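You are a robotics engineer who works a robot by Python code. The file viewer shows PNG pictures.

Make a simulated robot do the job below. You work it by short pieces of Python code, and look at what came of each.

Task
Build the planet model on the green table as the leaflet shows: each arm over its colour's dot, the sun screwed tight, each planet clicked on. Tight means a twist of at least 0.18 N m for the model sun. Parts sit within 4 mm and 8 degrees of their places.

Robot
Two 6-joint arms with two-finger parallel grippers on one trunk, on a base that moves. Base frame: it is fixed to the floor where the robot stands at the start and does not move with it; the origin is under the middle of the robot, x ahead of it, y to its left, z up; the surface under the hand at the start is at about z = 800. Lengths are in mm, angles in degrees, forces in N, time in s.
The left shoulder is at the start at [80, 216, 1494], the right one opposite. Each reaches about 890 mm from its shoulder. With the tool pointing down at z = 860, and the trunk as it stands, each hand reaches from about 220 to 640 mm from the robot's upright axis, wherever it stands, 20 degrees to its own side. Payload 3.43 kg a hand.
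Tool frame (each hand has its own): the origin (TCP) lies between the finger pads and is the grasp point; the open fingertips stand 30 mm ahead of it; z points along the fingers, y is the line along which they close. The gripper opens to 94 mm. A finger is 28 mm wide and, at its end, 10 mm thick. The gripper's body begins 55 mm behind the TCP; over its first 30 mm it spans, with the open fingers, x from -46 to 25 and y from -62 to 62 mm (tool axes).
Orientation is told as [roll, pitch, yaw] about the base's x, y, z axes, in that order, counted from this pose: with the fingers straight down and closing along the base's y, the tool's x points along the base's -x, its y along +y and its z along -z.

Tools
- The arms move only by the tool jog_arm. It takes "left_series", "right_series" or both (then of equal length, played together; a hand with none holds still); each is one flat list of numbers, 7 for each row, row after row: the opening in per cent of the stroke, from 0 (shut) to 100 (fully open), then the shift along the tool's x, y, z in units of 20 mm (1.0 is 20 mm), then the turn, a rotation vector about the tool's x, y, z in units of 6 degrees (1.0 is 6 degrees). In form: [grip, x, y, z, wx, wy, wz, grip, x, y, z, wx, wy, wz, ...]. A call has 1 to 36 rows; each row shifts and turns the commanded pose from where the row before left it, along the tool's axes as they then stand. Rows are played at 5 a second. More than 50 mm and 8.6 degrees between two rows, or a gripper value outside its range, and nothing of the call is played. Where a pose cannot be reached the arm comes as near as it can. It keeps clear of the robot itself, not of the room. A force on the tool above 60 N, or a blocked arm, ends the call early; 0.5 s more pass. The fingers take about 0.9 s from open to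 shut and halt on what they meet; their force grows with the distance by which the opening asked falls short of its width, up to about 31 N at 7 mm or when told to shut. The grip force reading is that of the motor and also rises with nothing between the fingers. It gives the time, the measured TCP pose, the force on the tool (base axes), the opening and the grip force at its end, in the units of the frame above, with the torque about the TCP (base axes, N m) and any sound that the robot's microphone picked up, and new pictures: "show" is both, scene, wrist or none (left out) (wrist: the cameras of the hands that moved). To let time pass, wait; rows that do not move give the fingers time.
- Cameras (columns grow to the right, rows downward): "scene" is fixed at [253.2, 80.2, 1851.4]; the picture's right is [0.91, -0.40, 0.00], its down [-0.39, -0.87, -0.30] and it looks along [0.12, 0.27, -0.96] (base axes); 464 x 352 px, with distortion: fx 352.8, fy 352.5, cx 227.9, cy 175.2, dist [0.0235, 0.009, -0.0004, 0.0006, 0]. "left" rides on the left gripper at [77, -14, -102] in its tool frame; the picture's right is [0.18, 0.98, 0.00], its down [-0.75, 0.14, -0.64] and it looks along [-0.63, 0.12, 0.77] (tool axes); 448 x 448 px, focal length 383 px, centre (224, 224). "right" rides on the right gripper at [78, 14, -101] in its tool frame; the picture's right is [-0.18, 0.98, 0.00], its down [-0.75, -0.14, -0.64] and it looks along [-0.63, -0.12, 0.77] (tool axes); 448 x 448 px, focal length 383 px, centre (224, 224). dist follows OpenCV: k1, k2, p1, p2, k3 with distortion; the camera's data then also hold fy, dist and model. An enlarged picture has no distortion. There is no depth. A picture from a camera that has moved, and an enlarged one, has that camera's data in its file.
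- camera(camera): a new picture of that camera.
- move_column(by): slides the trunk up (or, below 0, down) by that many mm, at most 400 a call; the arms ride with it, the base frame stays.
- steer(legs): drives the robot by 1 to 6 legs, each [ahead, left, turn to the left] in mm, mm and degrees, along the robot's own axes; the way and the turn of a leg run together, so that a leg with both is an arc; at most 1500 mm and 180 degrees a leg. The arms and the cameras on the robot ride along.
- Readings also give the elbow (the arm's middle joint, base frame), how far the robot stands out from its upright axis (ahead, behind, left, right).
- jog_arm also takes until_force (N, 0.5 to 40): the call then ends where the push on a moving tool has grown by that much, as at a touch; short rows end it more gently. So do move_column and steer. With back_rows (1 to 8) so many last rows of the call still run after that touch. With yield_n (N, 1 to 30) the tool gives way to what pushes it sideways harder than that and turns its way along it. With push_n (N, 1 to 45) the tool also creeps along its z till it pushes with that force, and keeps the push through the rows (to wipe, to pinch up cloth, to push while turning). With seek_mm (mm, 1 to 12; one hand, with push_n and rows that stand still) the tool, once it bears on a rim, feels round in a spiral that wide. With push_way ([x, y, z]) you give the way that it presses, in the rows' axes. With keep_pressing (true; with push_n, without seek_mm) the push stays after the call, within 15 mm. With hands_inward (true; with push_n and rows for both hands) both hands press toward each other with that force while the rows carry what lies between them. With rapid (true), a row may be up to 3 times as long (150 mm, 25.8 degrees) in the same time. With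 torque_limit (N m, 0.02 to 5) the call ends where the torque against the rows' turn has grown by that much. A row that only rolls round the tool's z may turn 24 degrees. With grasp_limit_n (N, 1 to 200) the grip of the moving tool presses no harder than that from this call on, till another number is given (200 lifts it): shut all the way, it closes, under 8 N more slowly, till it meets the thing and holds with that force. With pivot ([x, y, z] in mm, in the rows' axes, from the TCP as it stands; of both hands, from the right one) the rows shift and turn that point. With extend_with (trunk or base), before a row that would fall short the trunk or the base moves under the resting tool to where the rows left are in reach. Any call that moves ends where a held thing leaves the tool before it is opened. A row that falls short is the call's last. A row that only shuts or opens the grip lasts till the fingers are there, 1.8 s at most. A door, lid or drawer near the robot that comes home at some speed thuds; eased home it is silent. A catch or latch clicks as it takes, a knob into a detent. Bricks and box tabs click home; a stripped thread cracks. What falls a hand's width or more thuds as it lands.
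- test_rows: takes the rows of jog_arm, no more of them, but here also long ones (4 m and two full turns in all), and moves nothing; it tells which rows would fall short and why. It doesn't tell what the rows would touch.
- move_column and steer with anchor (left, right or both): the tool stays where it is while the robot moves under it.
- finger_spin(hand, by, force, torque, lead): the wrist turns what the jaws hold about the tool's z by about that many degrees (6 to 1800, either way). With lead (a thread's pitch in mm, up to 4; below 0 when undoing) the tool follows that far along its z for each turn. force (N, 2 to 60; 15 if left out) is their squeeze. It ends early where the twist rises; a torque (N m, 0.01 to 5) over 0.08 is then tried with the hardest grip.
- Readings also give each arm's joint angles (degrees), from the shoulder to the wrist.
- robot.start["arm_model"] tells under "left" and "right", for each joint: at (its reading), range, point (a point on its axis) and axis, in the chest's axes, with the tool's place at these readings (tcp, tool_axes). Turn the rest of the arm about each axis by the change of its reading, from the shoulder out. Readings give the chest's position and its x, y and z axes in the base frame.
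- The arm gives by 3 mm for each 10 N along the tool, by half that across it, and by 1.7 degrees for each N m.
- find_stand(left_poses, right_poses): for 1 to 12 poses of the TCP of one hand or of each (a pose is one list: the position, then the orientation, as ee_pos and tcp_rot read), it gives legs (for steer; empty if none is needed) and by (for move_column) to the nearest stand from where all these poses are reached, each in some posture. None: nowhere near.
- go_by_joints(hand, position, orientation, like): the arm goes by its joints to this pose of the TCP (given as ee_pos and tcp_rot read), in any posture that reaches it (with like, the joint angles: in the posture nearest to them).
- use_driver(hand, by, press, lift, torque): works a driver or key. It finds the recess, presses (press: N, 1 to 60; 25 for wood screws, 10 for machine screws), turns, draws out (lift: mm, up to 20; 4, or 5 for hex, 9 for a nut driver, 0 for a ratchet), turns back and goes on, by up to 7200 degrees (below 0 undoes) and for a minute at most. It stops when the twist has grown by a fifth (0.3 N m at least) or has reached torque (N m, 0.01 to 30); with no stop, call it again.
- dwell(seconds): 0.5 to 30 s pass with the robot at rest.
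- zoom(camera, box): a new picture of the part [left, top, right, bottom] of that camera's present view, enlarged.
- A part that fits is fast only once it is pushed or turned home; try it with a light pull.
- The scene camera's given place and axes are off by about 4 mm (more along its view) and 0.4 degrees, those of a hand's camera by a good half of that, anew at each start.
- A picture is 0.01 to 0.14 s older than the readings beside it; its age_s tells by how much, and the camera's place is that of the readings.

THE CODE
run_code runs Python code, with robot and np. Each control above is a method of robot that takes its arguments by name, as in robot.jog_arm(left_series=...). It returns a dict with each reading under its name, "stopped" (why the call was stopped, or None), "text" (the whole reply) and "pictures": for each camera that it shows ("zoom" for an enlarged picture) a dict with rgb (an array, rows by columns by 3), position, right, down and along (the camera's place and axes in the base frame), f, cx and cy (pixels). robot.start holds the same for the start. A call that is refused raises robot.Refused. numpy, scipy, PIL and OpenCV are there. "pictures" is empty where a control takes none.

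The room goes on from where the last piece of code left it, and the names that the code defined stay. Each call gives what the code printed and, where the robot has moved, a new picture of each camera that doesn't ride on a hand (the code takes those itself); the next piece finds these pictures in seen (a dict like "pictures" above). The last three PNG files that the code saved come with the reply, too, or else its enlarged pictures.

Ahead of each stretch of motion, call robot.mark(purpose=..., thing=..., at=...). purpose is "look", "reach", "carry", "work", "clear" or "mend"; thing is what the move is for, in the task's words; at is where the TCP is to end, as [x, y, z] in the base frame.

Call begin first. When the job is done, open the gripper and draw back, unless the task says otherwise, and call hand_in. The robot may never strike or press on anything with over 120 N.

Request:
begin()

```text
The code runs in /workdir/runs/start0.
t: 0.0
left_ee_pos: [440.4, 460.9, 1050.6]
left_tcp_rot: [0.0, -0.1, 0.0]
left_force: [-0.3, 1.0, 0.2]
left_torque: [-0.05, -0.03, 0.0]
left_gripper_width: 94.0
left_finger_force: 0.2
left_joint angles: [34.4, 15.6, 0.0, 99.5, 0.0, -115.1, -34.4]
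left_elbow: [191.0, 289.9, 1158.6]
right_ee_pos: [457.0, 62.3, 1029.4]
right_tcp_rot: [0.0, -0.1, 0.0]
right_force: [0.5, 0.3, 1.2]
right_torque: [0.01, -0.01, 0.0]
right_gripper_width: 94.2
right_finger_force: 0.0
right_joint angles: [-36.4, 19.5, 0.0, 89.7, 0.0, -109.2, 36.4]
right_elbow: [204.4, -121.4, 1165.0]
trunk travel left (down, up): [-826.0, 14.0]
robot x, y, heading: [-3.3, 1.6, 0.2]
stands out: [510.0, 332.0, 524.0, 313.0]
chest position: [0.0, 0.5, 1494.6]
chest axes: [[1.0, 0.0, -0.0002], [0.0, 1.0, -0.0001], [0.0002, 0.0001, 1.0]]
at 0 s; pictures: scene
```

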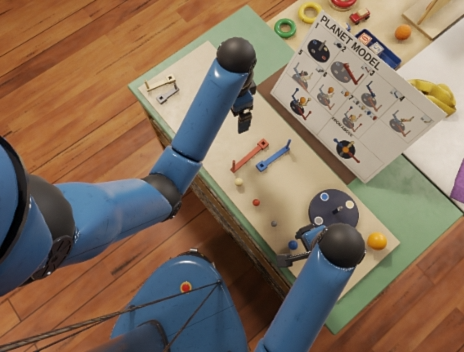

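```python
from PIL import Image
import cv2
def save(p,name):
    Image.fromarray(p['rgb'].astype(np.uint8)).save(name)
print(robot.start.keys())
print(robot.start['arm_model'])
r=robot.zoom(camera='scene',box=[265,5,455,190]); z1=r['pictures']['zoom']; save(z1,'leaf.png'); print(r['text']); print({k:v for k,v in z1.items() if k!='rgb'}, z1['rgb'].shape)
r=robot.zoom(camera='scene',box=[215,120,405,290]); z2=r['pictures']['zoom']; save(z2,'parts.png')
r=robot.zoom(camera='scene',box=[125,50,215,130]); z3=r['pictures']['zoom']; save(z3,'parts2.png')
```

```text
dict_keys(['stopped', 'text', 't', 'left_ee_pos', 'left_tcp_rot', 'left_force', 'left_torque', 'left_gripper_width', 'left_finger_force', 'left_joint angles', 'left_elbow', 'right_ee_pos', 'right_tcp_rot', 'right_force', 'right_torque', 'right_gripper_width', 'right_finger_force', 'right_joint angles', 'right_elbow', 'trunk travel left (down, up)', 'robot x, y, heading', 'stands out', 'chest position', 'chest axes', 'pictures', 'arm_model'])
{'left': {'at': [34.36, 15.55, 0.0, 99.49, 0.0, -115.05, -34.36], 'range': [[-107.0, 107.0], [-66.0, 124.0], [0.0, 0.0], [2.0, 147.0], [-164.0, 164.0], [-115.0, 115.0], [-172.0, 172.0]], 'point': [[79.7, 215.4, 102.1], [79.7, 215.5, 0.3], [103.8, 231.9, -104.5], [189.4, 290.5, -339.0], [278.3, 351.3, -329.4], [439.8, 461.7, -238.0], [439.8, 461.7, -308.0]], 'axis': [[-0.0002, -0.0001, 1.0], [0.5644, -0.8255, 0.0], [0.0, 0.0, 0.0], [0.5644, -0.8255, 0.0], [-0.7478, -0.5113, -0.4236], [0.5644, -0.8255, 0.0], [-0.0001, -0.0001, 1.0]], 'slides': [False, False, False, False, False, False, False], 'tcp': [439.8, 461.7, -443.0], 'tool_axes': [[-1.0, 0.0, -0.0001], [0.0, 1.0, 0.0001], [0.0001, 0.0001, -1.0]]}, 'right': {'at': [-36.42, 19.5, 0.0, 89.74, 0.0, -109.24, 36.42], 'range': [[-107.0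, 107.0], [-66.0, 124.0], [0.0, 0.0], [2.0, 147.0], [-164.0, 164.0], [-115.0, 115.0], [-172.0, 172.0]], 'point': [[79.7, -215.8, 102.1], [79.7, -215.8, 0.2], [108.9, -194.2, -102.3], [205.2, -123.2, -329.1], [292.2, -59.0, -330.5], [456.2, 62.0, -259.3], [456.3, 62.0, -329.3]], 'axis': [[0.0002, 0.0001, -1.0], [0.5937, -0.8047, 0.0], [0.0, 0.0, 0.0], [0.5937, -0.8047, 0.0], [0.7597, 0.5605, 0.3298], [0.5937, -0.8047, 0.0001], [0.0003, 0.0001, -1.0]], 'slides': [False, False, False, False, False, False, False], 'tcp': [456.3, 62.0, -464.3], 'tool_axes': [[-1.0, 0.0, -0.0003], [0.0, 1.0, 0.0001], [0.0003, 0.0001, -1.0]]}}
1.93 times; it has an f, cx and cy of its own
{'position': array([ 253.2,   80.2, 1851.4]), 'right': array([ 0.9149, -0.4037,  0.    ]), 'down': array([-0.3857, -0.8741, -0.2954]), 'along': array([ 0.1192,  0.2703, -0.9554]), 'f': 679.6, 'cx': 11.8, 'cy': 325.8, 'age_s': 0.109} (354, 464, 3)
at 0 s; pictures: leaf.png, parts.png, parts2.png
```

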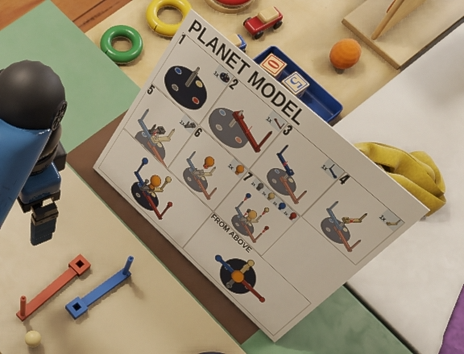

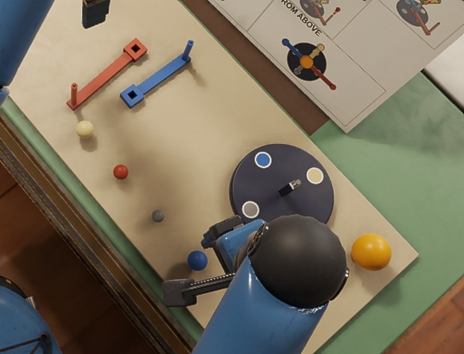

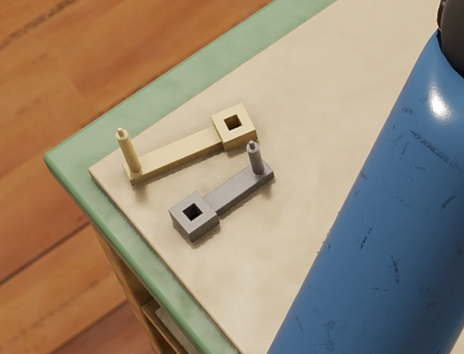

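```python
def zoom(cam,box,name=None):
    r=robot.zoom(camera=cam,box=box); z=r['pictures']['zoom']
    if name: save(z,name)
    return z
a=zoom('scene',[295,28,370,92]); b=zoom('scene',[350,65,428,145]); c=zoom('scene',[278,58,348,128]); d=zoom('scene',[318,85,388,168])
def up(z,s=2):
    return cv2.resize(z['rgb'].astype(np.uint8),None,fx=s,fy=s,interpolation=cv2.INTER_CUBIC)
Image.fromarray(np.hstack([up(a),up(b)])).save('l1.png')
Image.fromarray(np.hstack([up(c),up(d)])).save('l2.png')
l=robot.camera(camera='left')['pictures']['left']; rr=robot.camera(camera='right')['pictures']['right']
Image.fromarray(np.hstack([up(l),up(rr)])).save('h.png')
```

```text
at 0 s; pictures: l1.png, l2.png, h.png
```

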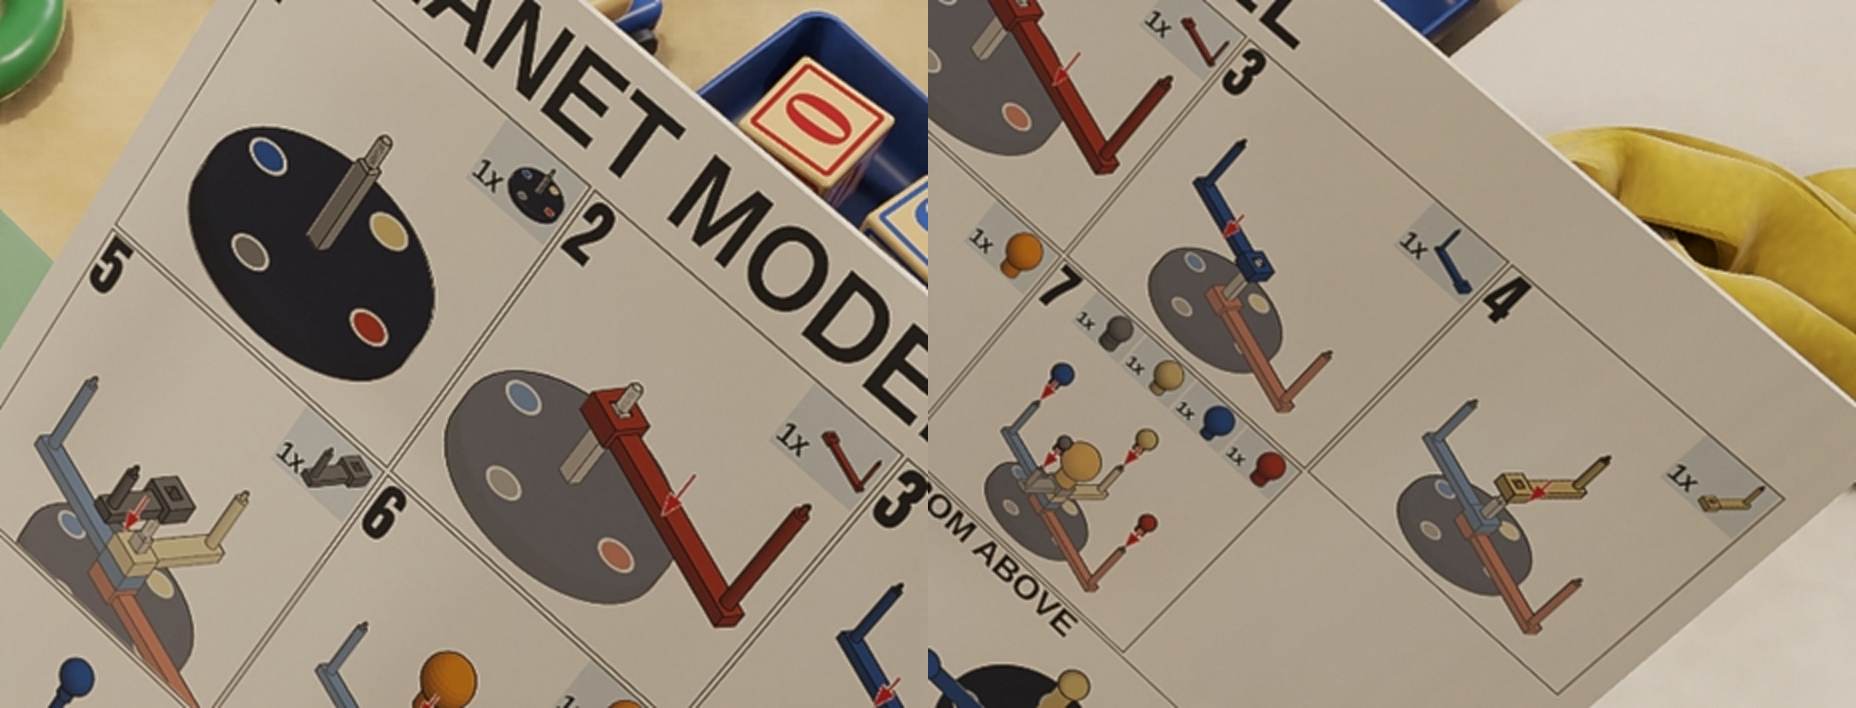

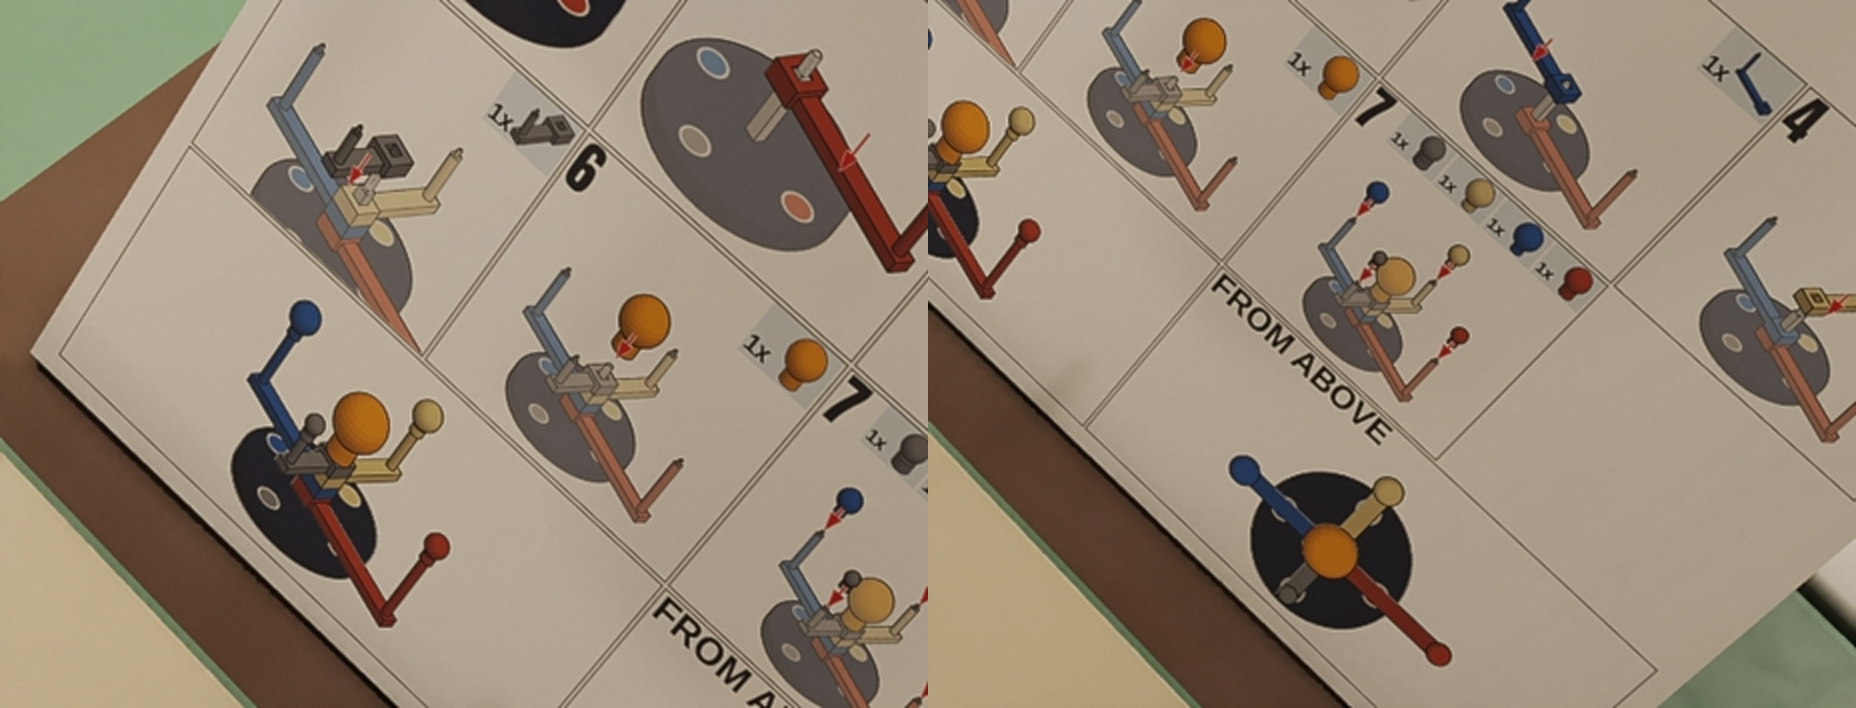

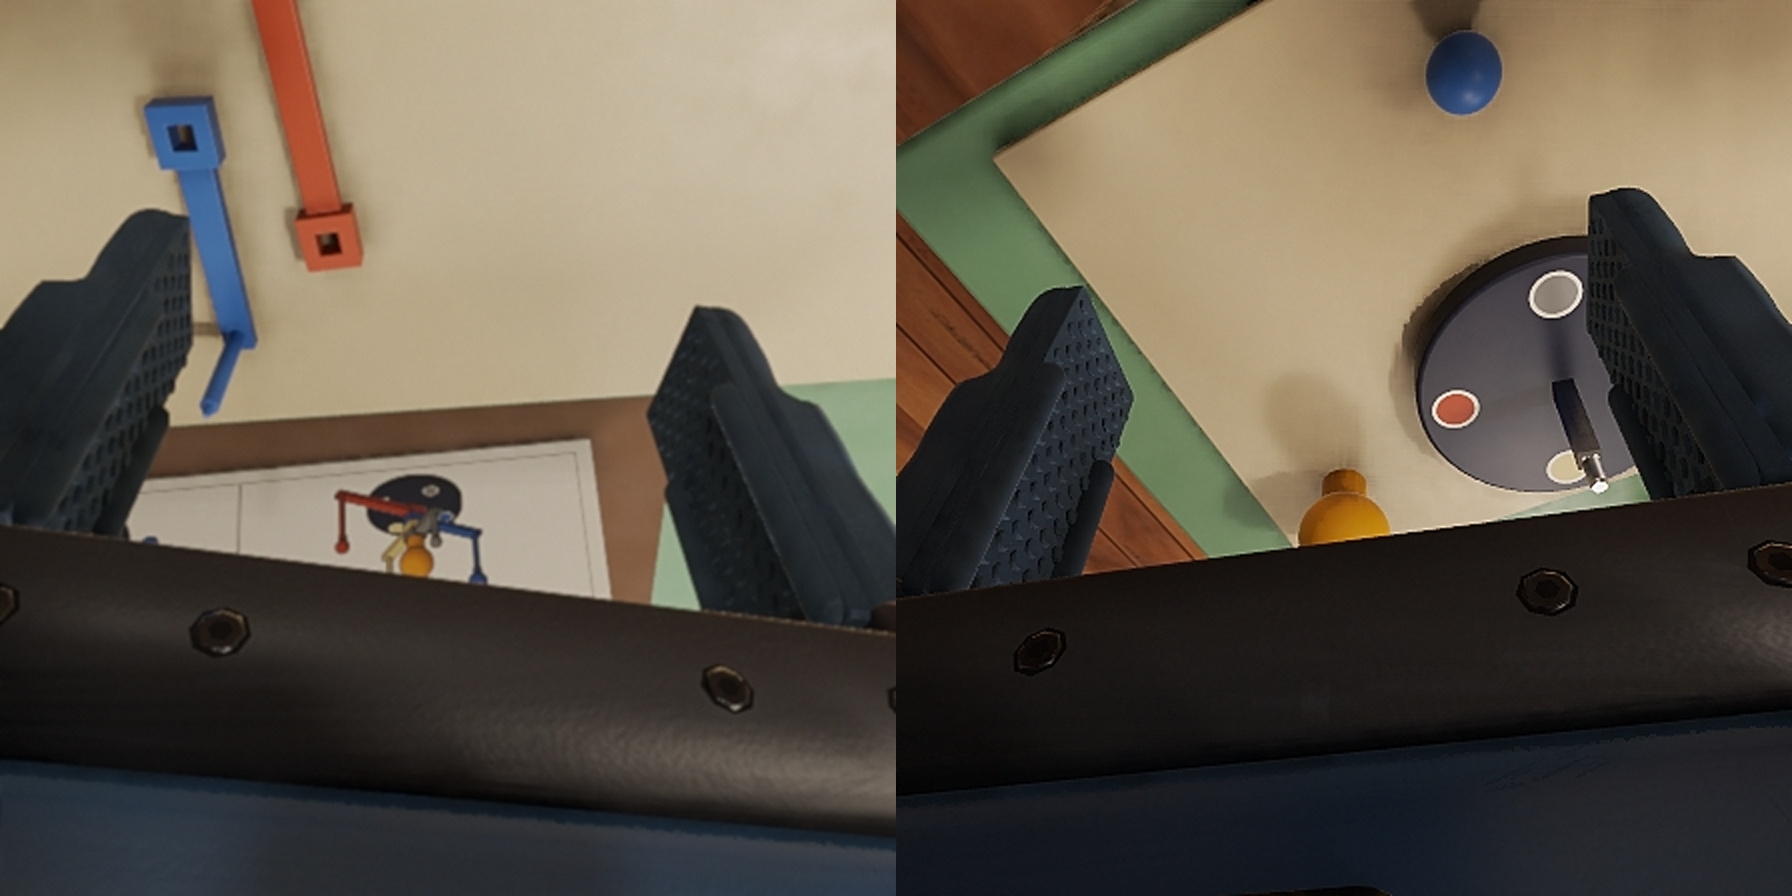

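```python
def ray(p,u,v):
    d=np.array(p['along'])+np.array(p['right'])*(u-p['cx'])/p['f']+np.array(p['down'])*(v-p['cy'])/p.get('fy',p['f'])
    return np.array(p['position'],float), d/np.linalg.norm(d)
def onz(p,u,v,z):
    o,d=ray(p,u,v); return o+d*(z-o[2])/d[2]
def proj(p,X):
    X=np.array(X,float)-np.array(p['position']); 
    zc=X@np.array(p['along'])
    return np.stack([p['cx']+p['f']*(X@np.array(p['right']))/zc, p['cy']+p.get('fy',p['f'])*(X@np.array(p['down']))/zc],-1)
def tri(obs):
    A=np.zeros((3,3));b=np.zeros(3)
    for p,u,v in obs:
        o,d=ray(p,u,v); M=np.eye(3)-np.outer(d,d); A+=M; b+=M@o
    X=np.linalg.solve(A,b)
    res=[]
    for p,u,v in obs:
        o,d=ray(p,u,v); res.append(np.linalg.norm(np.cross(X-o,d)))
    return X,res
def grid(z,s=2,step=20):
    im=up(z,s).copy()
    H,W=z['rgb'].shape[:2]
    for x in range(0,W,step):
        X=int((x+0.5)*s-0.5)
        cv2.line(im,(X,0),(X,8),(0,255,0),1); 
        if x%(step*2)==0: cv2.putText(im,str(x),(X+2,20),cv2.FONT_HERSHEY_SIMPLEX,0.4,(0,255,0),1)
    for y in range(0,H,step):
        Y=int((y+0.5)*s-0.5)
        cv2.line(im,(0,Y),(8,Y),(0,255,0),1)
        if y%(step*2)==0: cv2.putText(im,str(y),(10,Y+4),cv2.FONT_HERSHEY_SIMPLEX,0.4,(0,255,0),1)
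    return im
def sv(im,name): Image.fromarray(im).save(name)
np.set_printoptions(precision=2,suppress=True)
S_rb=zoom('scene',[222,125,299,183]); S_base=zoom('scene',[298,180,375,238]); S_cg=zoom('scene',[125,60,202,118])
S_pl1=zoom('scene',[215,170,292,228]); S_pl2=zoom('scene',[250,205,327,263]); S_sun=zoom('scene',[335,210,412,268])
sv(up(S_rb),'a.png'); sv(up(S_base),'b.png'); sv(up(S_cg),'c.png')
for p in (S_rb,S_base,S_cg,l,rr): print({k:v for k,v in p.items() if k!='rgb'}, p['rgb'].shape)
```

```text
{'position': array([ 253.2,   80.2, 1851.4]), 'right': array([ 0.91, -0.4 ,  0.  ]), 'down': array([-0.39, -0.87, -0.3 ]), 'along': array([ 0.12,  0.27, -0.96]), 'f': 2130.4, 'cx': 35.3, 'cy': 305.0, 'age_s': 0.109} (354, 464, 3)
{'position': array([ 253.2,   80.2, 1851.4]), 'right': array([ 0.91, -0.4 ,  0.  ]), 'down': array([-0.39, -0.87, -0.3 ]), 'along': array([ 0.12,  0.27, -0.96]), 'f': 2144.1, 'cx': -425.5, 'cy': -28.1, 'age_s': 0.109} (354, 464, 3)
{'position': array([ 253.2,   80.2, 1851.4]), 'right': array([ 0.91, -0.4 ,  0.  ]), 'down': array([-0.39, -0.87, -0.3 ]), 'along': array([ 0.12,  0.27, -0.96]), 'f': 2130.4, 'cx': 619.9, 'cy': 696.7, 'age_s': 0.109} (354, 464, 3)
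{'position': array([ 363.8,  446.1, 1152.3]), 'right': array([-0.19,  0.98,  0.  ]), 'down': array([0.75, 0.14, 0.64]), 'along': array([ 0.63,  0.12, -0.77]), 'f': 383.3, 'cx': 224.0, 'cy': 224.0, 'age_s': 0.039} (448, 448, 3)
{'position': array([ 377.7,   75.8, 1130.8]), 'right': array([ 0.18,  0.98, -0.  ]), 'down': array([ 0.75, -0.14,  0.64]), 'along': array([ 0.63, -0.12, -0.77]), 'f': 383.3, 'cx': 224.0, 'cy': 224.0, 'age_s': 0.041} (448, 448, 3)
at 0 s; pictures: a.png, b.png, c.png
```

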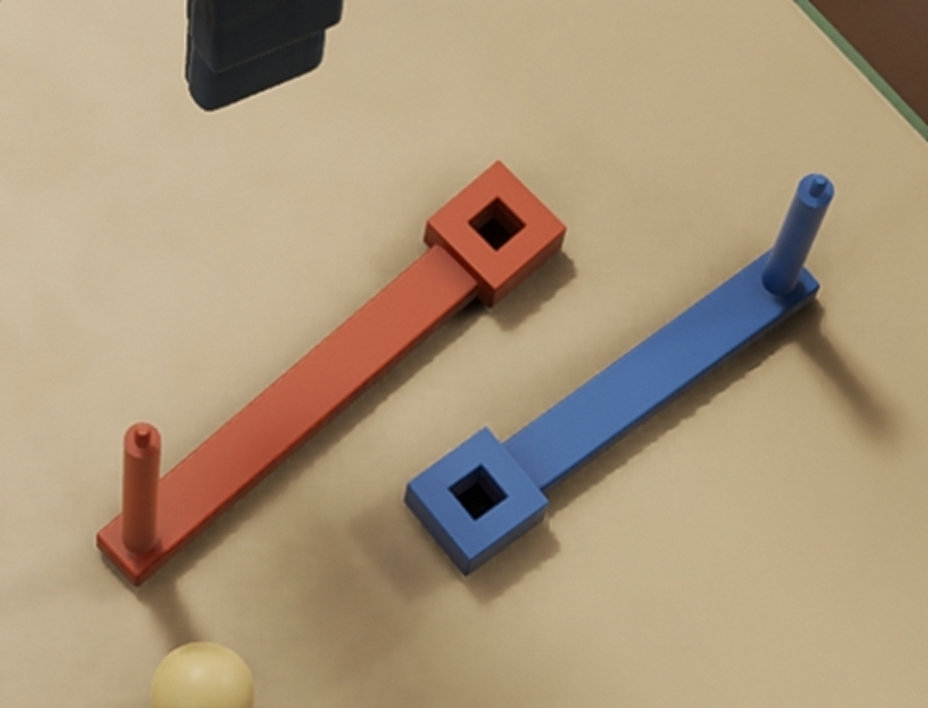

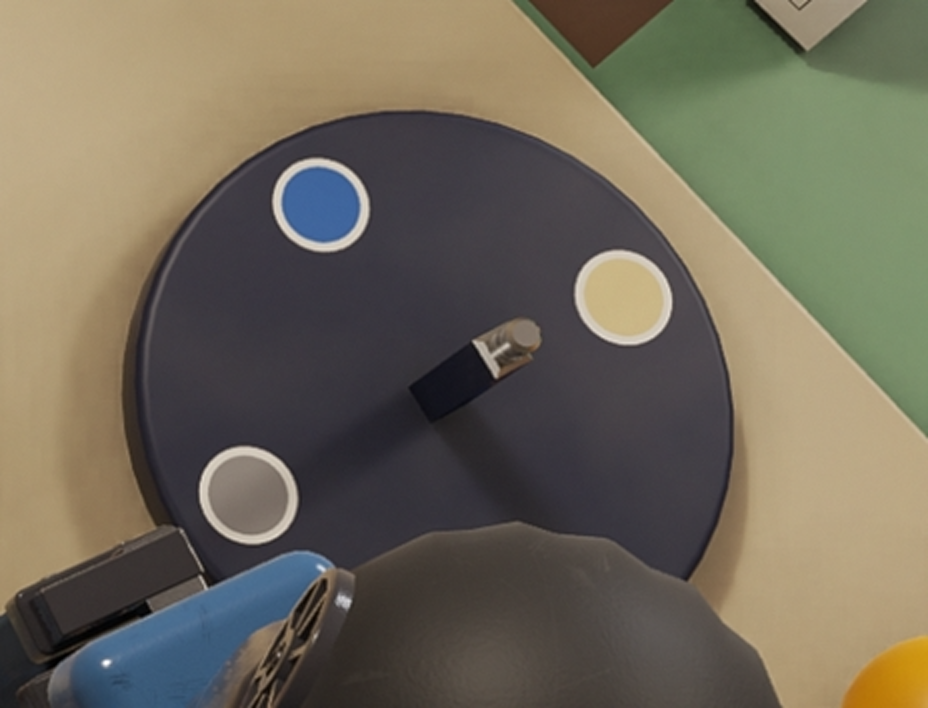

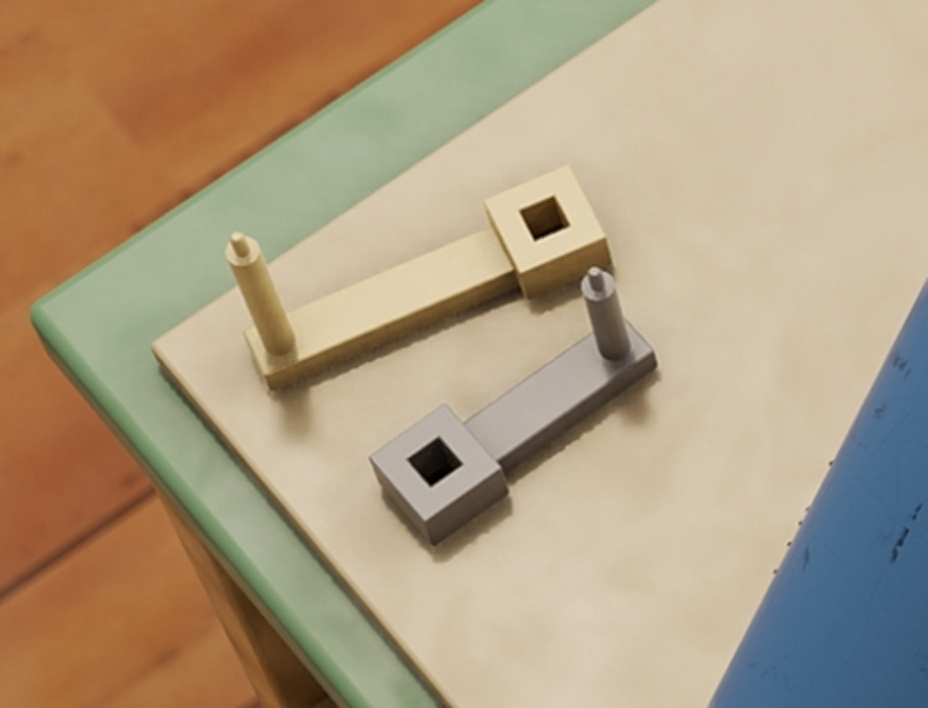

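```python
L0=l;R0=rr
L0z=zoom('left',[50,30,230,210]); R0b=zoom('right',[240,110,390,260]); R0s=zoom('right',[170,0,330,160])
sv(up(L0z),'a.png'); sv(up(R0b),'b.png'); sv(np.vstack([np.hstack([up(S_pl1),up(S_pl2)]),np.hstack([up(S_sun),up(S_sun)])]),'c.png')
for p in (L0z,R0b): print({k:v for k,v in p.items() if k!='rgb'}, p['rgb'].shape)
```

```text
{'position': array([ 363.8,  446.1, 1152.3]), 'right': array([-0.19,  0.98,  0.  ]), 'down': array([0.75, 0.14, 0.64]), 'along': array([ 0.63,  0.12, -0.77]), 'f': 954.1, 'cx': 433.1, 'cy': 482.8, 'age_s': 0.039} (448, 448, 3)
{'position': array([ 377.7,   75.8, 1130.8]), 'right': array([ 0.18,  0.98, -0.  ]), 'down': array([ 0.75, -0.14,  0.64]), 'along': array([ 0.63, -0.12, -0.77]), 'f': 1144.9, 'cx': -47.8, 'cy': 340.5, 'age_s': 0.041} (448, 448, 3)
at 0 s; pictures: a.png, b.png, c.png
```

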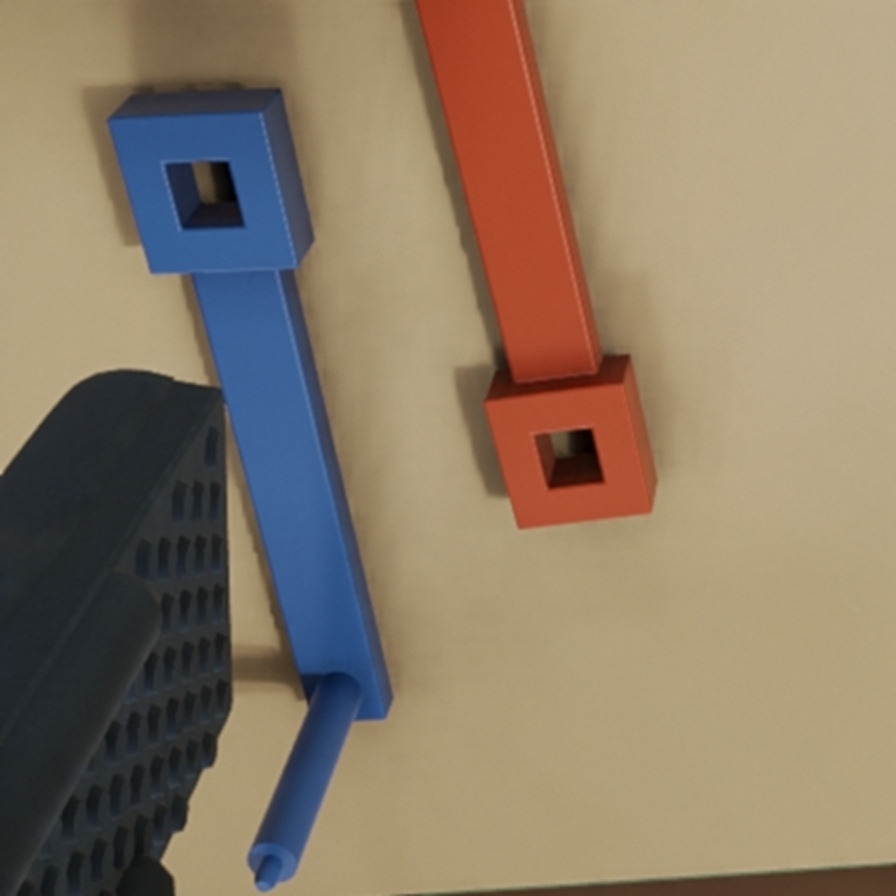

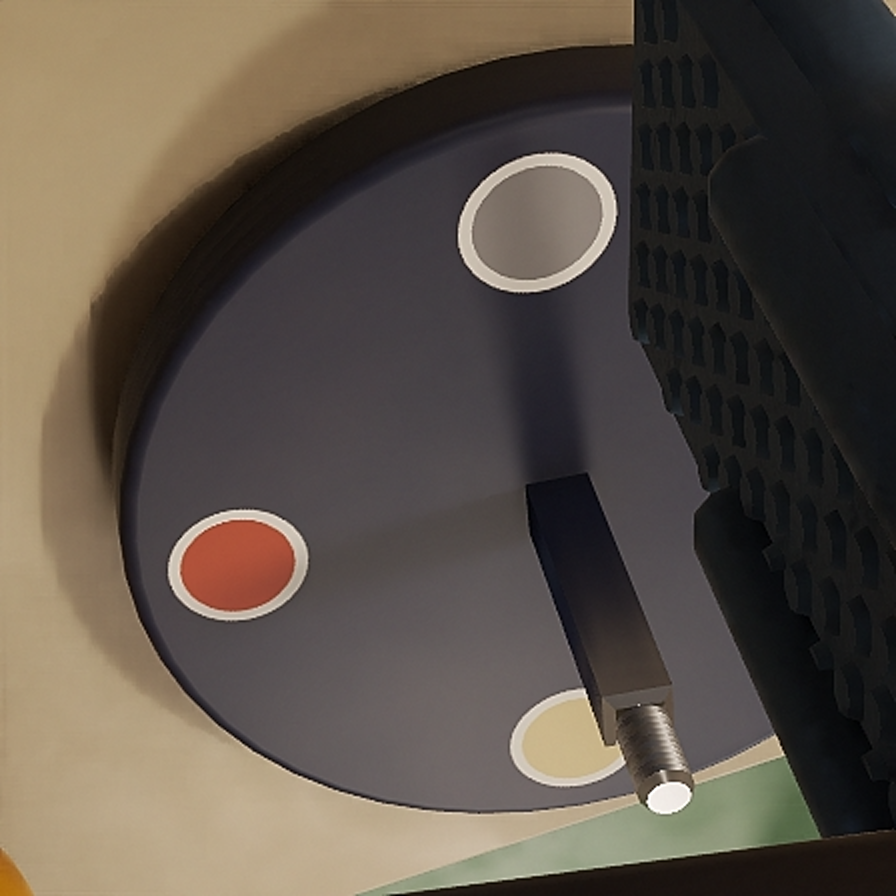

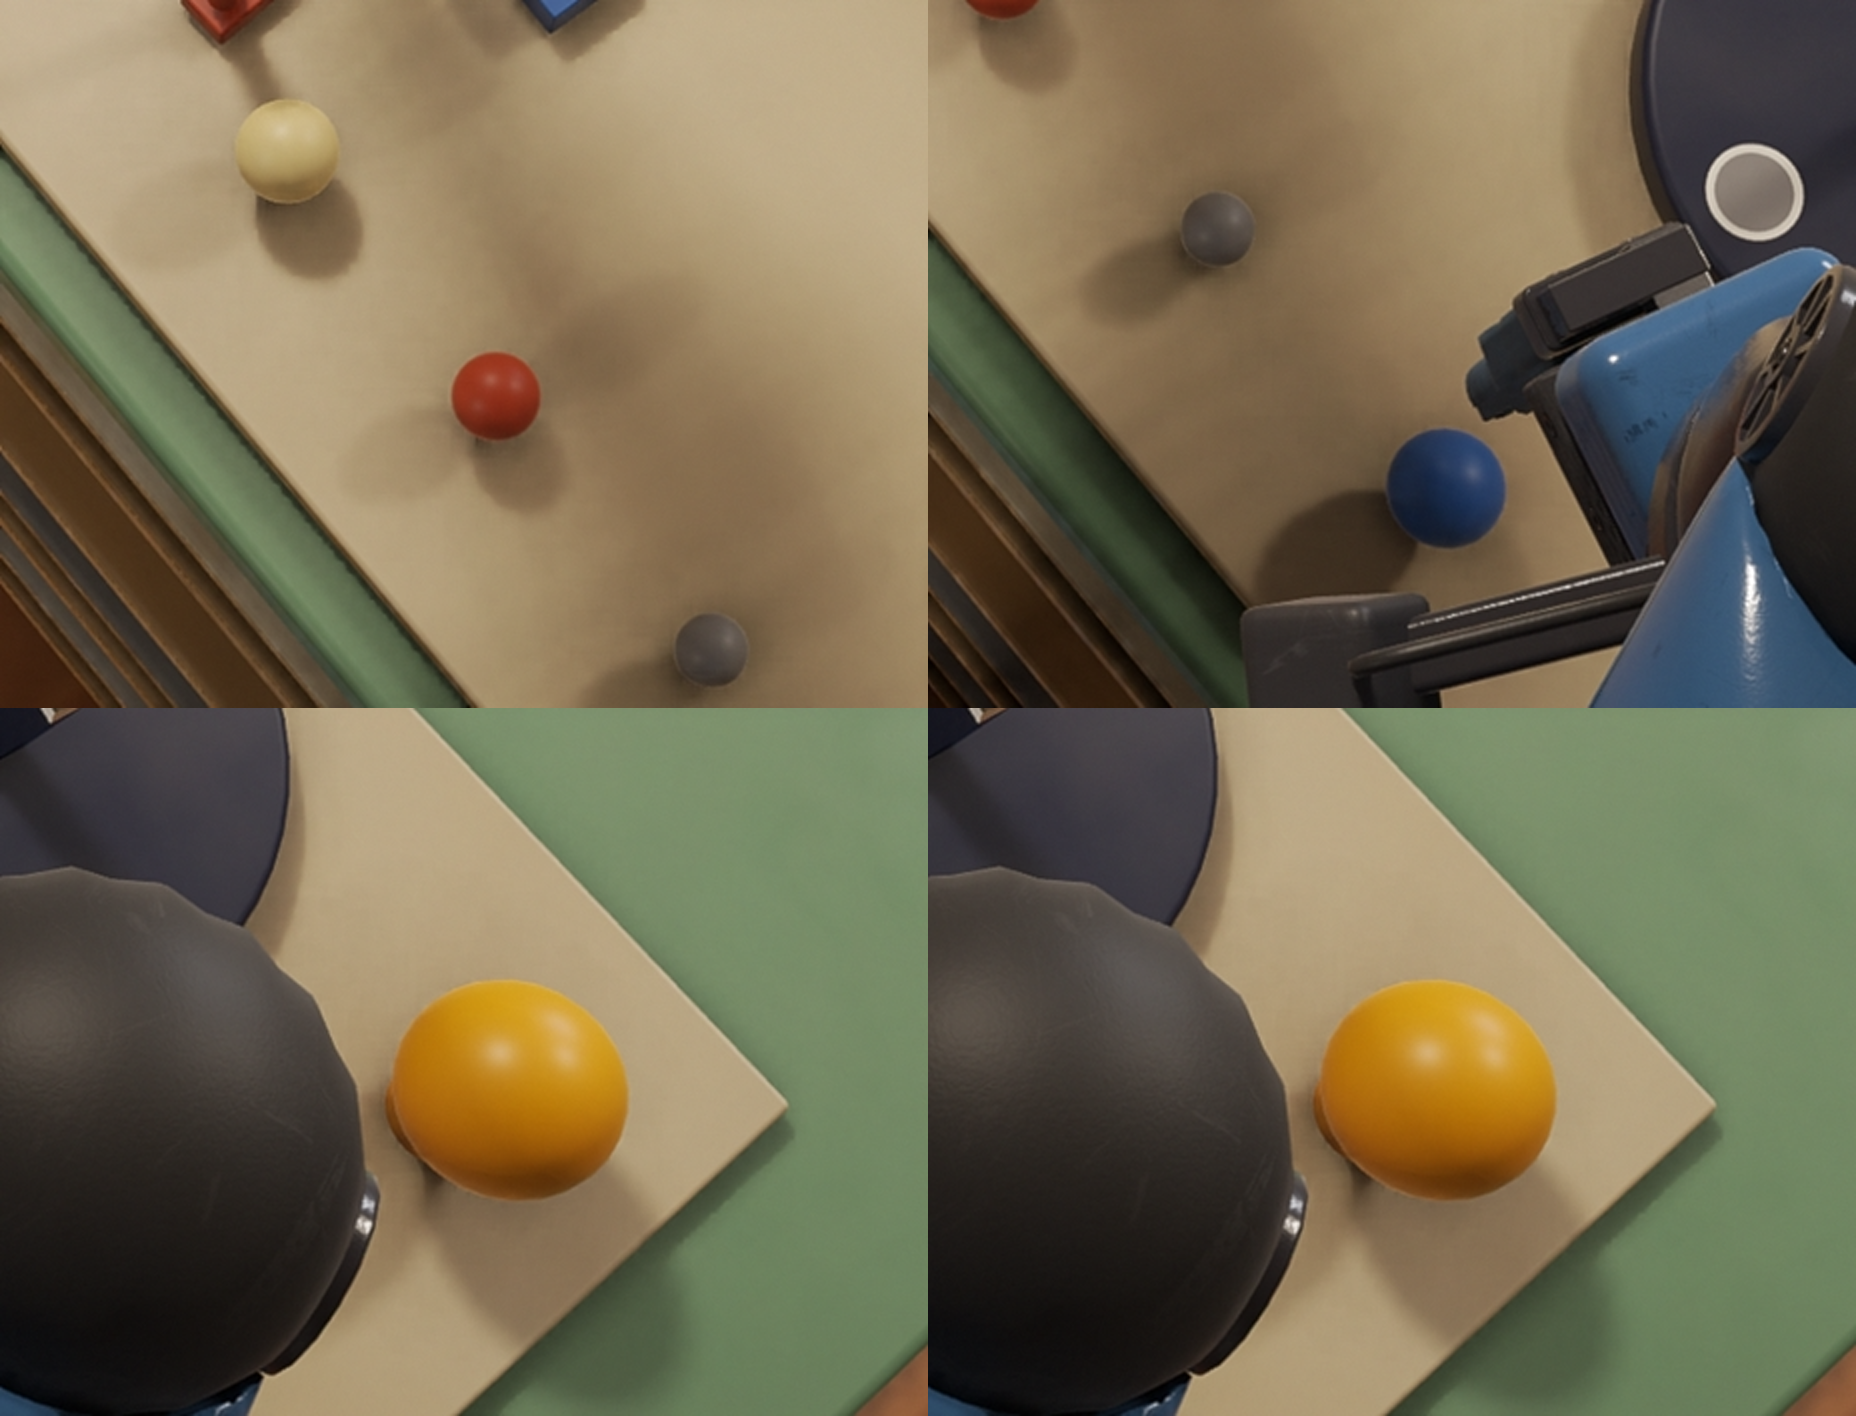

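```python
def T(*obs):
    X,res=tri([(p,u/2,v/2) for p,u,v in obs]); return X,np.round(res,1)
def Z(p,u,v,z): return onz(p,u/2,v/2,z)
print('red hole',T((S_rb,497,223),(L0z,569,459)))
print('blue hole',T((S_rb,478,492),(L0z,204,194)))
print('blue pin',T((S_rb,818,181),(L0z,265,885)))
print('blue post top',T((S_rb,816,191),(L0z,273,863)))
print('blue post base',T((S_rb,779,278),(L0z,338,692)))
print('grey dot',T((S_base,248,495),(R0b,537,222)))
print('cream dot',T((S_base,623,297),(R0b,574,737)))
print('stud top',T((S_base,524,334),(R0b,669,797)))
for z in (815,820):
  print('z',z)
  for n,p,pts in [('redS',S_rb,[(499,161),(566,229),(494,287),(427,221)]),('redL',L0z,[(486,402),(622,385),(651,512),(519,528)]),('blueS',S_rb,[(486,428),(549,499),(470,559),(408,486)]),('blueL',L0z,[(110,120),(262,111),(297,266),(152,273)]),
   ('creamS',S_cg,[(485,201),(569,166),(605,236),(520,272)]),('greyS',S_cg,[(370,459),(446,404),(501,467),(424,522)]),('holeL',L0z,[(163,162),(229,160),(245,226),(181,229)])]:
    P=np.array([Z(p,u,v,z) for u,v in pts]); e=np.roll(P,-1,0)-P
    print(n,P.mean(0),np.linalg.norm(e,axis=1),np.degrees(np.arctan2(e[:,1],e[:,0])))
for n,p,u,v in [('blue',S_base,321,204),('cream',S_base,623,297),('grey',S_base,248,495),('greyR',R0b,537,222),('redR',R0b,238,565),('creamR',R0b,574,737)]:
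    print(n,Z(p,u,v,820))
for n,p,u,v,dpx in [('cream',S_pl1,288,151,104),('red',S_pl1,496,396,88),('grey',S_pl1,711,650,73),('blue',S_pl2,1446-928,488,119),('sun',S_sun,510,1090-708,217)]:
    X=Z(p,u,v,825); print(n,X,dpx/2*((X-p['position'])@p['along'])/p['f'])
print(T((S_pl2,1446-928,488),(R0,1464-896,72)))
print('mat corner',Z(R0,993-896,157,803),Z(S_sun,788,1104-708,803),Z(S_cg,152,346,803))
```

```text
red hole (array([524.42, 421.85, 824.61]), array([0.6, 0.6]))
blue hole (array([488.4 , 357.53, 824.27]), array([0.5, 0.5]))
blue pin (array([585.78, 380.4 , 883.77]), array([0.5, 0.5]))
blue post top (array([586.37, 380.25, 876.8 ]), array([0.6, 0.6]))
blue post base (array([586.03, 379.93, 819.63]), array([0.7, 0.7]))
grey dot (array([573.05, 140.  , 802.47]), array([2.6, 2.6]))
cream dot (array([681.31, 145.48, 806.38]), array([1.9, 1.9]))
stud top (array([624.82, 142.47, 882.56]), array([1.9, 1.9]))
z 815
redS [527.25 425.12 815.  ] [25.67 25.27 25.16 25.78] [ -72.43 -163.71  108.73   17.48]
redL [528.31 420.98 815.  ] [25.58 25.59 25.95 25.63] [ 107.95   18.52  -71.94 -162.32]
blueS [490.99 359.97 815.  ] [24.85 26.29 25.   25.88] [ -74.88 -165.83  104.17   13.83]
blueL [491.42 355.21 815.  ] [25.84 25.91 25.85 25.71] [ 103.83   12.69  -76.63 -167.34]
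creamS [343.68 764.64 815.  ] [25.49 24.94 25.72 25.04] [   2.28  -87.52 -177.5    91.95]
greyS [288.89 705.41 815.  ] [26.08 25.19 26.16 24.91] [  16.7   -74.14 -163.92  105.67]
holeL [491.48 355.03 815.  ] [11.3  11.06 11.25 11.25] [ 102.31   12.83  -76.74 -166.89]
z 820
redS [525.93 423.45 820.  ] [25.55 25.15 25.04 25.65] [ -72.43 -163.71  108.73   17.48]
redL [525.87 421.35 820.  ] [25.2  25.21 25.57 25.25] [ 107.95   18.52  -71.94 -162.32]
blueS [489.84 358.62 820.  ] [24.73 26.17 24.88 25.76] [ -74.88 -165.83  104.17   13.83]
blueL [489.52 356.56 820.  ] [25.46 25.53 25.47 25.33] [ 103.83   12.69  -76.63 -167.34]
creamS [343.25 761.33 820.  ] [25.36 24.82 25.6  24.92] [   2.28  -87.52 -177.5    91.95]
greyS [288.72 702.39 820.  ] [25.95 25.07 26.03 24.79] [  16.7   -74.14 -163.92  105.67]
holeL [489.59 356.38 820.  ] [11.14 10.9  11.08 11.08] [ 102.31   12.83  -76.74 -166.89]
blue [619.68 193.51 820.  ]
cream [676.31 142.88 820.  ]
grey [568.94 136.77 820.  ]
greyR [561.37 138.68 820.  ]
redR [618.02  88.2  820.  ]
creamR [667.94 144.25 820.  ]
cream [402.86 337.   825.  ] 26.093473176502062
red [423.87 259.04 825.  ] 21.69520560650354
grey [444.76 181.1  825.  ] 17.67849107127728
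blue [467.12 103.5  825.  ] 28.24672091846663
sun [692.1  16.6 825. ] 51.126654829888494
(array([471.39, 106.46, 790.69]), array([3.6, 3.6]))
mat corner [461.89 -91.31 803.  ] [760.93 -14.63 803.  ] [229.97 778.8  803.  ]
at 0 s; pictures: none, as the robot has not moved
```

```python
from scipy.spatial.transform import Rotation as Rot, Slerp
from scipy.optimize import least_squares
R0m=np.diag([-1.,1,-1])
def Rm(rpy): return Rot.from_euler('xyz',rpy,degrees=True).as_matrix()@R0m
def rpy(R): return Rot.from_matrix(R@R0m.T).as_euler('xyz',degrees=True)
last=dict(robot.start)
def upd(r):
    for k,v in r.items():
        if k!='pictures': last[k]=v
    return r
def pose(h): return np.array(last[h+'_ee_pos'],float),Rm(last[h+'_tcp_rot'])
AM=robot.start['arm_model']
def fk(h,q):
    m=AM[h]; R=np.eye(3); t=np.zeros(3); pts=[]
    for i in range(7):
        a=np.array(m['axis'][i]); p=np.array(m['point'][i]); pts.append(R@p+t)
        if np.linalg.norm(a)<.5: continue
        Ri=Rot.from_rotvec(a*np.radians(q[i]-m['at'][i])).as_matrix()
        t=t+R@(p-Ri@p); R=R@Ri
    return R@np.array(m['tcp'])+t, R@np.array(m['tool_axes']).T, pts
def ik(h,P,R,chest,q0=None):
    m=AM[h]; idx=[0,1,3,4,5,6]; rg=np.array(m['range'])[idx]
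    q0=np.array(m['at'] if q0 is None else q0,float)
    def f(x):
        q=np.zeros(7); q[idx]=x; p,Rr,_=fk(h,q)
        return np.r_[p+chest-P,200*Rot.from_matrix(Rr@R.T).as_rotvec()]
    s=least_squares(f,np.clip(q0[idx],rg[:,0]+.01,rg[:,1]-.01),bounds=(rg[:,0],rg[:,1]))
    q=np.zeros(7); q[idx]=s.x; return q,np.linalg.norm(s.fun)
# leaflet
BL=onz(z1,94,168,803); BR=onz(z1,277,341,803); e=(BR-BL)/np.linalg.norm(BR-BL)
for B,(u,v) in ((BL,(193,10)),(BR,(428,212))):
    o,d=ray(z1,u,v); t=((B-o)@e)/(d@e); print(B,o+t*d)
S0=robot.start['pictures']['scene']
print('table corners',onz(S0,333,335,800),onz(S0,128,85,800),onz(S0,247,5,800))
# right park pose with its camera toward the base
chest=np.array([0,0.5,1344.6])
for P,o in [([470,-200,1000],[0,-45,65]),([470,-210,980],[0,-40,68]),([450,-220,980],[0,-45,66]),([480,-220,980],[0,-48,70])]:
    R=Rm(o); q,err=ik('right',np.array(P,float),R,chest)
    C=np.array(P)+R@np.array([78,14,-101.]); cam=dict(position=C,right=R@np.array([-.18,.98,0]),down=R@np.array([-.75,-.14,-.64]),along=R@np.array([-.63,-.12,.77]),f=383,cx=224,cy=224)
    print(P,o,q,round(err,2),C,proj(cam,[[618,142,885],[625,17,890],[696,146,890],[563,139,890],[613,242,890]]).round().tolist())
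```

```text
[630.82 581.97 803.  ] [ 777.84  630.45 1060.01]
[762.79 181.79 803.  ] [ 904.41  228.49 1058.55]
table corners [ 462.55 -157.45  800.  ] [204.   807.12 800.  ] [712.38 947.55 800.  ]
[470, -200, 1000] [0, -45, 65] [  19.44    5.36    0.    120.82   49.02 -111.24  -59.52] 0.0 [ 403.82 -308.8  1016.26] [[257.0, 156.0], [197.0, 144.0], [211.0, 174.0], [295.0, 149.0], [290.0, 169.0]]
[470, -210, 980] [0, -40, 68] [  18.93    6.39    0.    117.89   44.53 -113.78  -64.35] 0.0 [ 410.32 -320.35 1007.23] [[251.0, 199.0], [196.0, 187.0], [205.0, 215.0], [289.0, 193.0], [282.0, 211.0]]
[450, -220, 980] [0, -45, 66] [  23.78    2.54    0.    120.2    49.86 -112.36  -65.41] 0.0 [ 385.73 -329.94  996.26] [[248.0, 177.0], [191.0, 169.0], [204.0, 192.0], [284.0, 171.0], [279.0, 187.0]]
[480, -220, 980] [0, -48, 70] [  23.01    7.62    0.    112.38   52.96 -111.63  -68.47] 0.0 [ 423.32 -334.79  989.62] [[245.0, 160.0], [193.0, 151.0], [198.0, 175.0], [283.0, 154.0], [274.0, 170.0]]
at 0 s; pictures: none, as the robot has not moved
```

```python
from scipy.interpolate import PchipInterpolator
def path_rows(h,wps,grip,n=None,vmax=42,wmax=7.8,start=None,blend=25,minn=3):
    """wps: list of (pos, rpy or None). smooth path with rounded corners and eased speed"""
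    p0,R0_=pose(h) if start is None else start
    P=[p0];Rs=[R0_]
    for p,o in wps:
        P.append(np.array(p,float)); Rs.append(Rs[-1] if o is None else (Rm(o) if np.ndim(o)==1 else o))
    # dense polyline, param in 'row' units
    pts=[];qs=[]
    for i in range(len(P)-1):
        ang=np.degrees(Rot.from_matrix(Rs[i].T@Rs[i+1]).magnitude())
        L=max(np.linalg.norm(P[i+1]-P[i]),ang*vmax/wmax,1e-3)
        m=max(2,int(np.ceil(L*2)))
        sl=Slerp([0,1],Rot.from_matrix([Rs[i],Rs[i+1]])); t=np.arange(m)/m
        pts+=list(P[i]+np.outer(t,P[i+1]-P[i])); qs+=list(sl(t).as_quat())
    pts.append(P[-1]); qs.append(Rot.from_matrix(Rs[-1]).as_quat())
    pts=np.array(pts); qs=np.array(qs)
    for i in range(1,len(qs)):
        if qs[i]@qs[i-1]<0: qs[i]*=-1
    X=np.c_[pts,qs]; N=len(X)
    if len(P)>2:
        Y=X.copy(); w=int(blend*2)
        for i in range(N):
            k=min(w,i,N-1-i); Y[i]=X[i-k:i+k+1].mean(0)
        X=Y
    Ltot=(N-1)/2
    if n is None: n=max(minn,int(np.ceil(Ltot/vmax+2.6)))
    tt=(np.arange(n)+.5); ramp=min(2.6,n/2)
    v=np.minimum(1,np.minimum(tt,n-tt)/ramp); s=np.r_[0,np.cumsum(v)]/v.sum()*(N-1)
    Xs=np.array([np.interp(s,np.arange(N),X[:,j]) for j in range(7)]).T
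    rows=[]
    for i in range(n):
        Ra=Rot.from_quat(Xs[i,3:]).as_matrix(); Rb=Rot.from_quat(Xs[i+1,3:]).as_matrix()
        g=grip((i+1)/n) if callable(grip) else grip
        rows+=[float(g)]+list(Ra.T@(Xs[i+1,:3]-Xs[i,:3])/20)+list(np.degrees(Rot.from_matrix(Ra.T@Rb).as_rotvec())/6)
    return [float(x) for x in rows]
def G(mm): return 100*mm/94
def show(r,h='left'):
    upd(r); print('t',r['t'],'stopped',r['stopped'],'|',r[h+'_ee_pos'],r[h+'_tcp_rot'],'F',r[h+'_force'],'T',r[h+'_torque'],'w',r[h+'_gripper_width'],r[h+'_finger_force'],'chest z',r['chest position'][2],'q',r[h+'_joint angles'])
    known=set(robot.start.keys())
    ex={k:v for k,v in r.items() if k not in known}
    if ex: print('   extra',ex)
rs=path_rows('right',[([470,-210,1150],[0,-48,67])],100)
n=len(rs)//7
ls=path_rows('left',[([526,421.5,1050],[0,0,18])],G(48),n=n)
print(n, robot.test_rows(left_series=ls,right_series=rs)['text'])
```

```text
13 every row is in reach
at 0 s; pictures: scene
```

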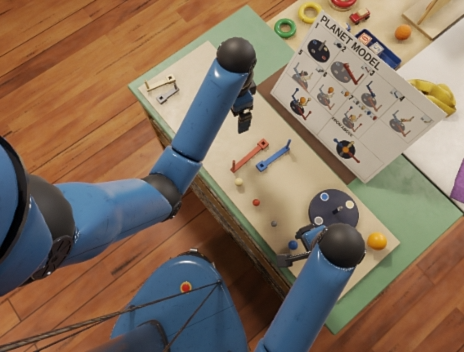

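```python
PICS={}
def pic(cam,box=None,key=None):
    if box is None: r=robot.camera(camera=cam); p=r['pictures'][cam]
    else: r=robot.zoom(camera=cam,box=[int(round(b)) for b in box]); p=r['pictures']['zoom']
    p=dict(p); p['cam']=cam
    if cam!='scene': p['tcp']=pose(cam)
    if key: PICS[key]=p
    return p
for k,p,c in [('L0',L0,'left'),('L0z',L0z,'left'),('R0',R0,'right'),('R0b',R0b,'right'),('R0s',R0s,'right')]:
    p['cam']=c; p['tcp']=pose(c); PICS[k]=p
R0sun=pic('right',[170,200,270,300],'R0sun'); R0c=pic('right',[0,30,100,130],'R0c')
robot.mark(purpose='reach',thing='red arm',at=[526,421,840])
r=robot.jog_arm(left_series=ls,right_series=rs); show(r); show(r,'right')
L1=pic('left',key='L1'); R1=pic('right',key='R1')
sv(np.hstack([up(L1),up(R1)]),'a.png')
```

```text
t 3.1 stopped None | [525.6, 422.8, 1049.1] [0.2, 0.3, 17.8] F [-0.1, 0.3, -0.8] T [-0.03, 0.0, 0.0] w 48.4 0.0 chest z 1494.5 q [24.7, 24.1, 0.0, 86.3, -0.2, -110.5, -7.0]
   extra {"left joints allow a turn about the tool's z of": [160.0, -180.0], "right joints allow a turn about the tool's z of": [230.0, -110.0]}
t 3.1 stopped None | [469.8, -211.2, 1151.7] [0.1, -47.7, 66.9] F [-0.2, 0.0, -0.6] T [-0.01, 0.04, 0.0] w 94.2 0.0 chest z 1494.5 q [22.2, 6.0, 0.0, 118.8, 53.0, -112.1, -62.4]
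   extra {"left joints allow a turn about the tool's z of": [160.0, -180.0], "right joints allow a turn about the tool's z of": [230.0, -110.0]}
at 3 s; pictures: scene, a.png
```

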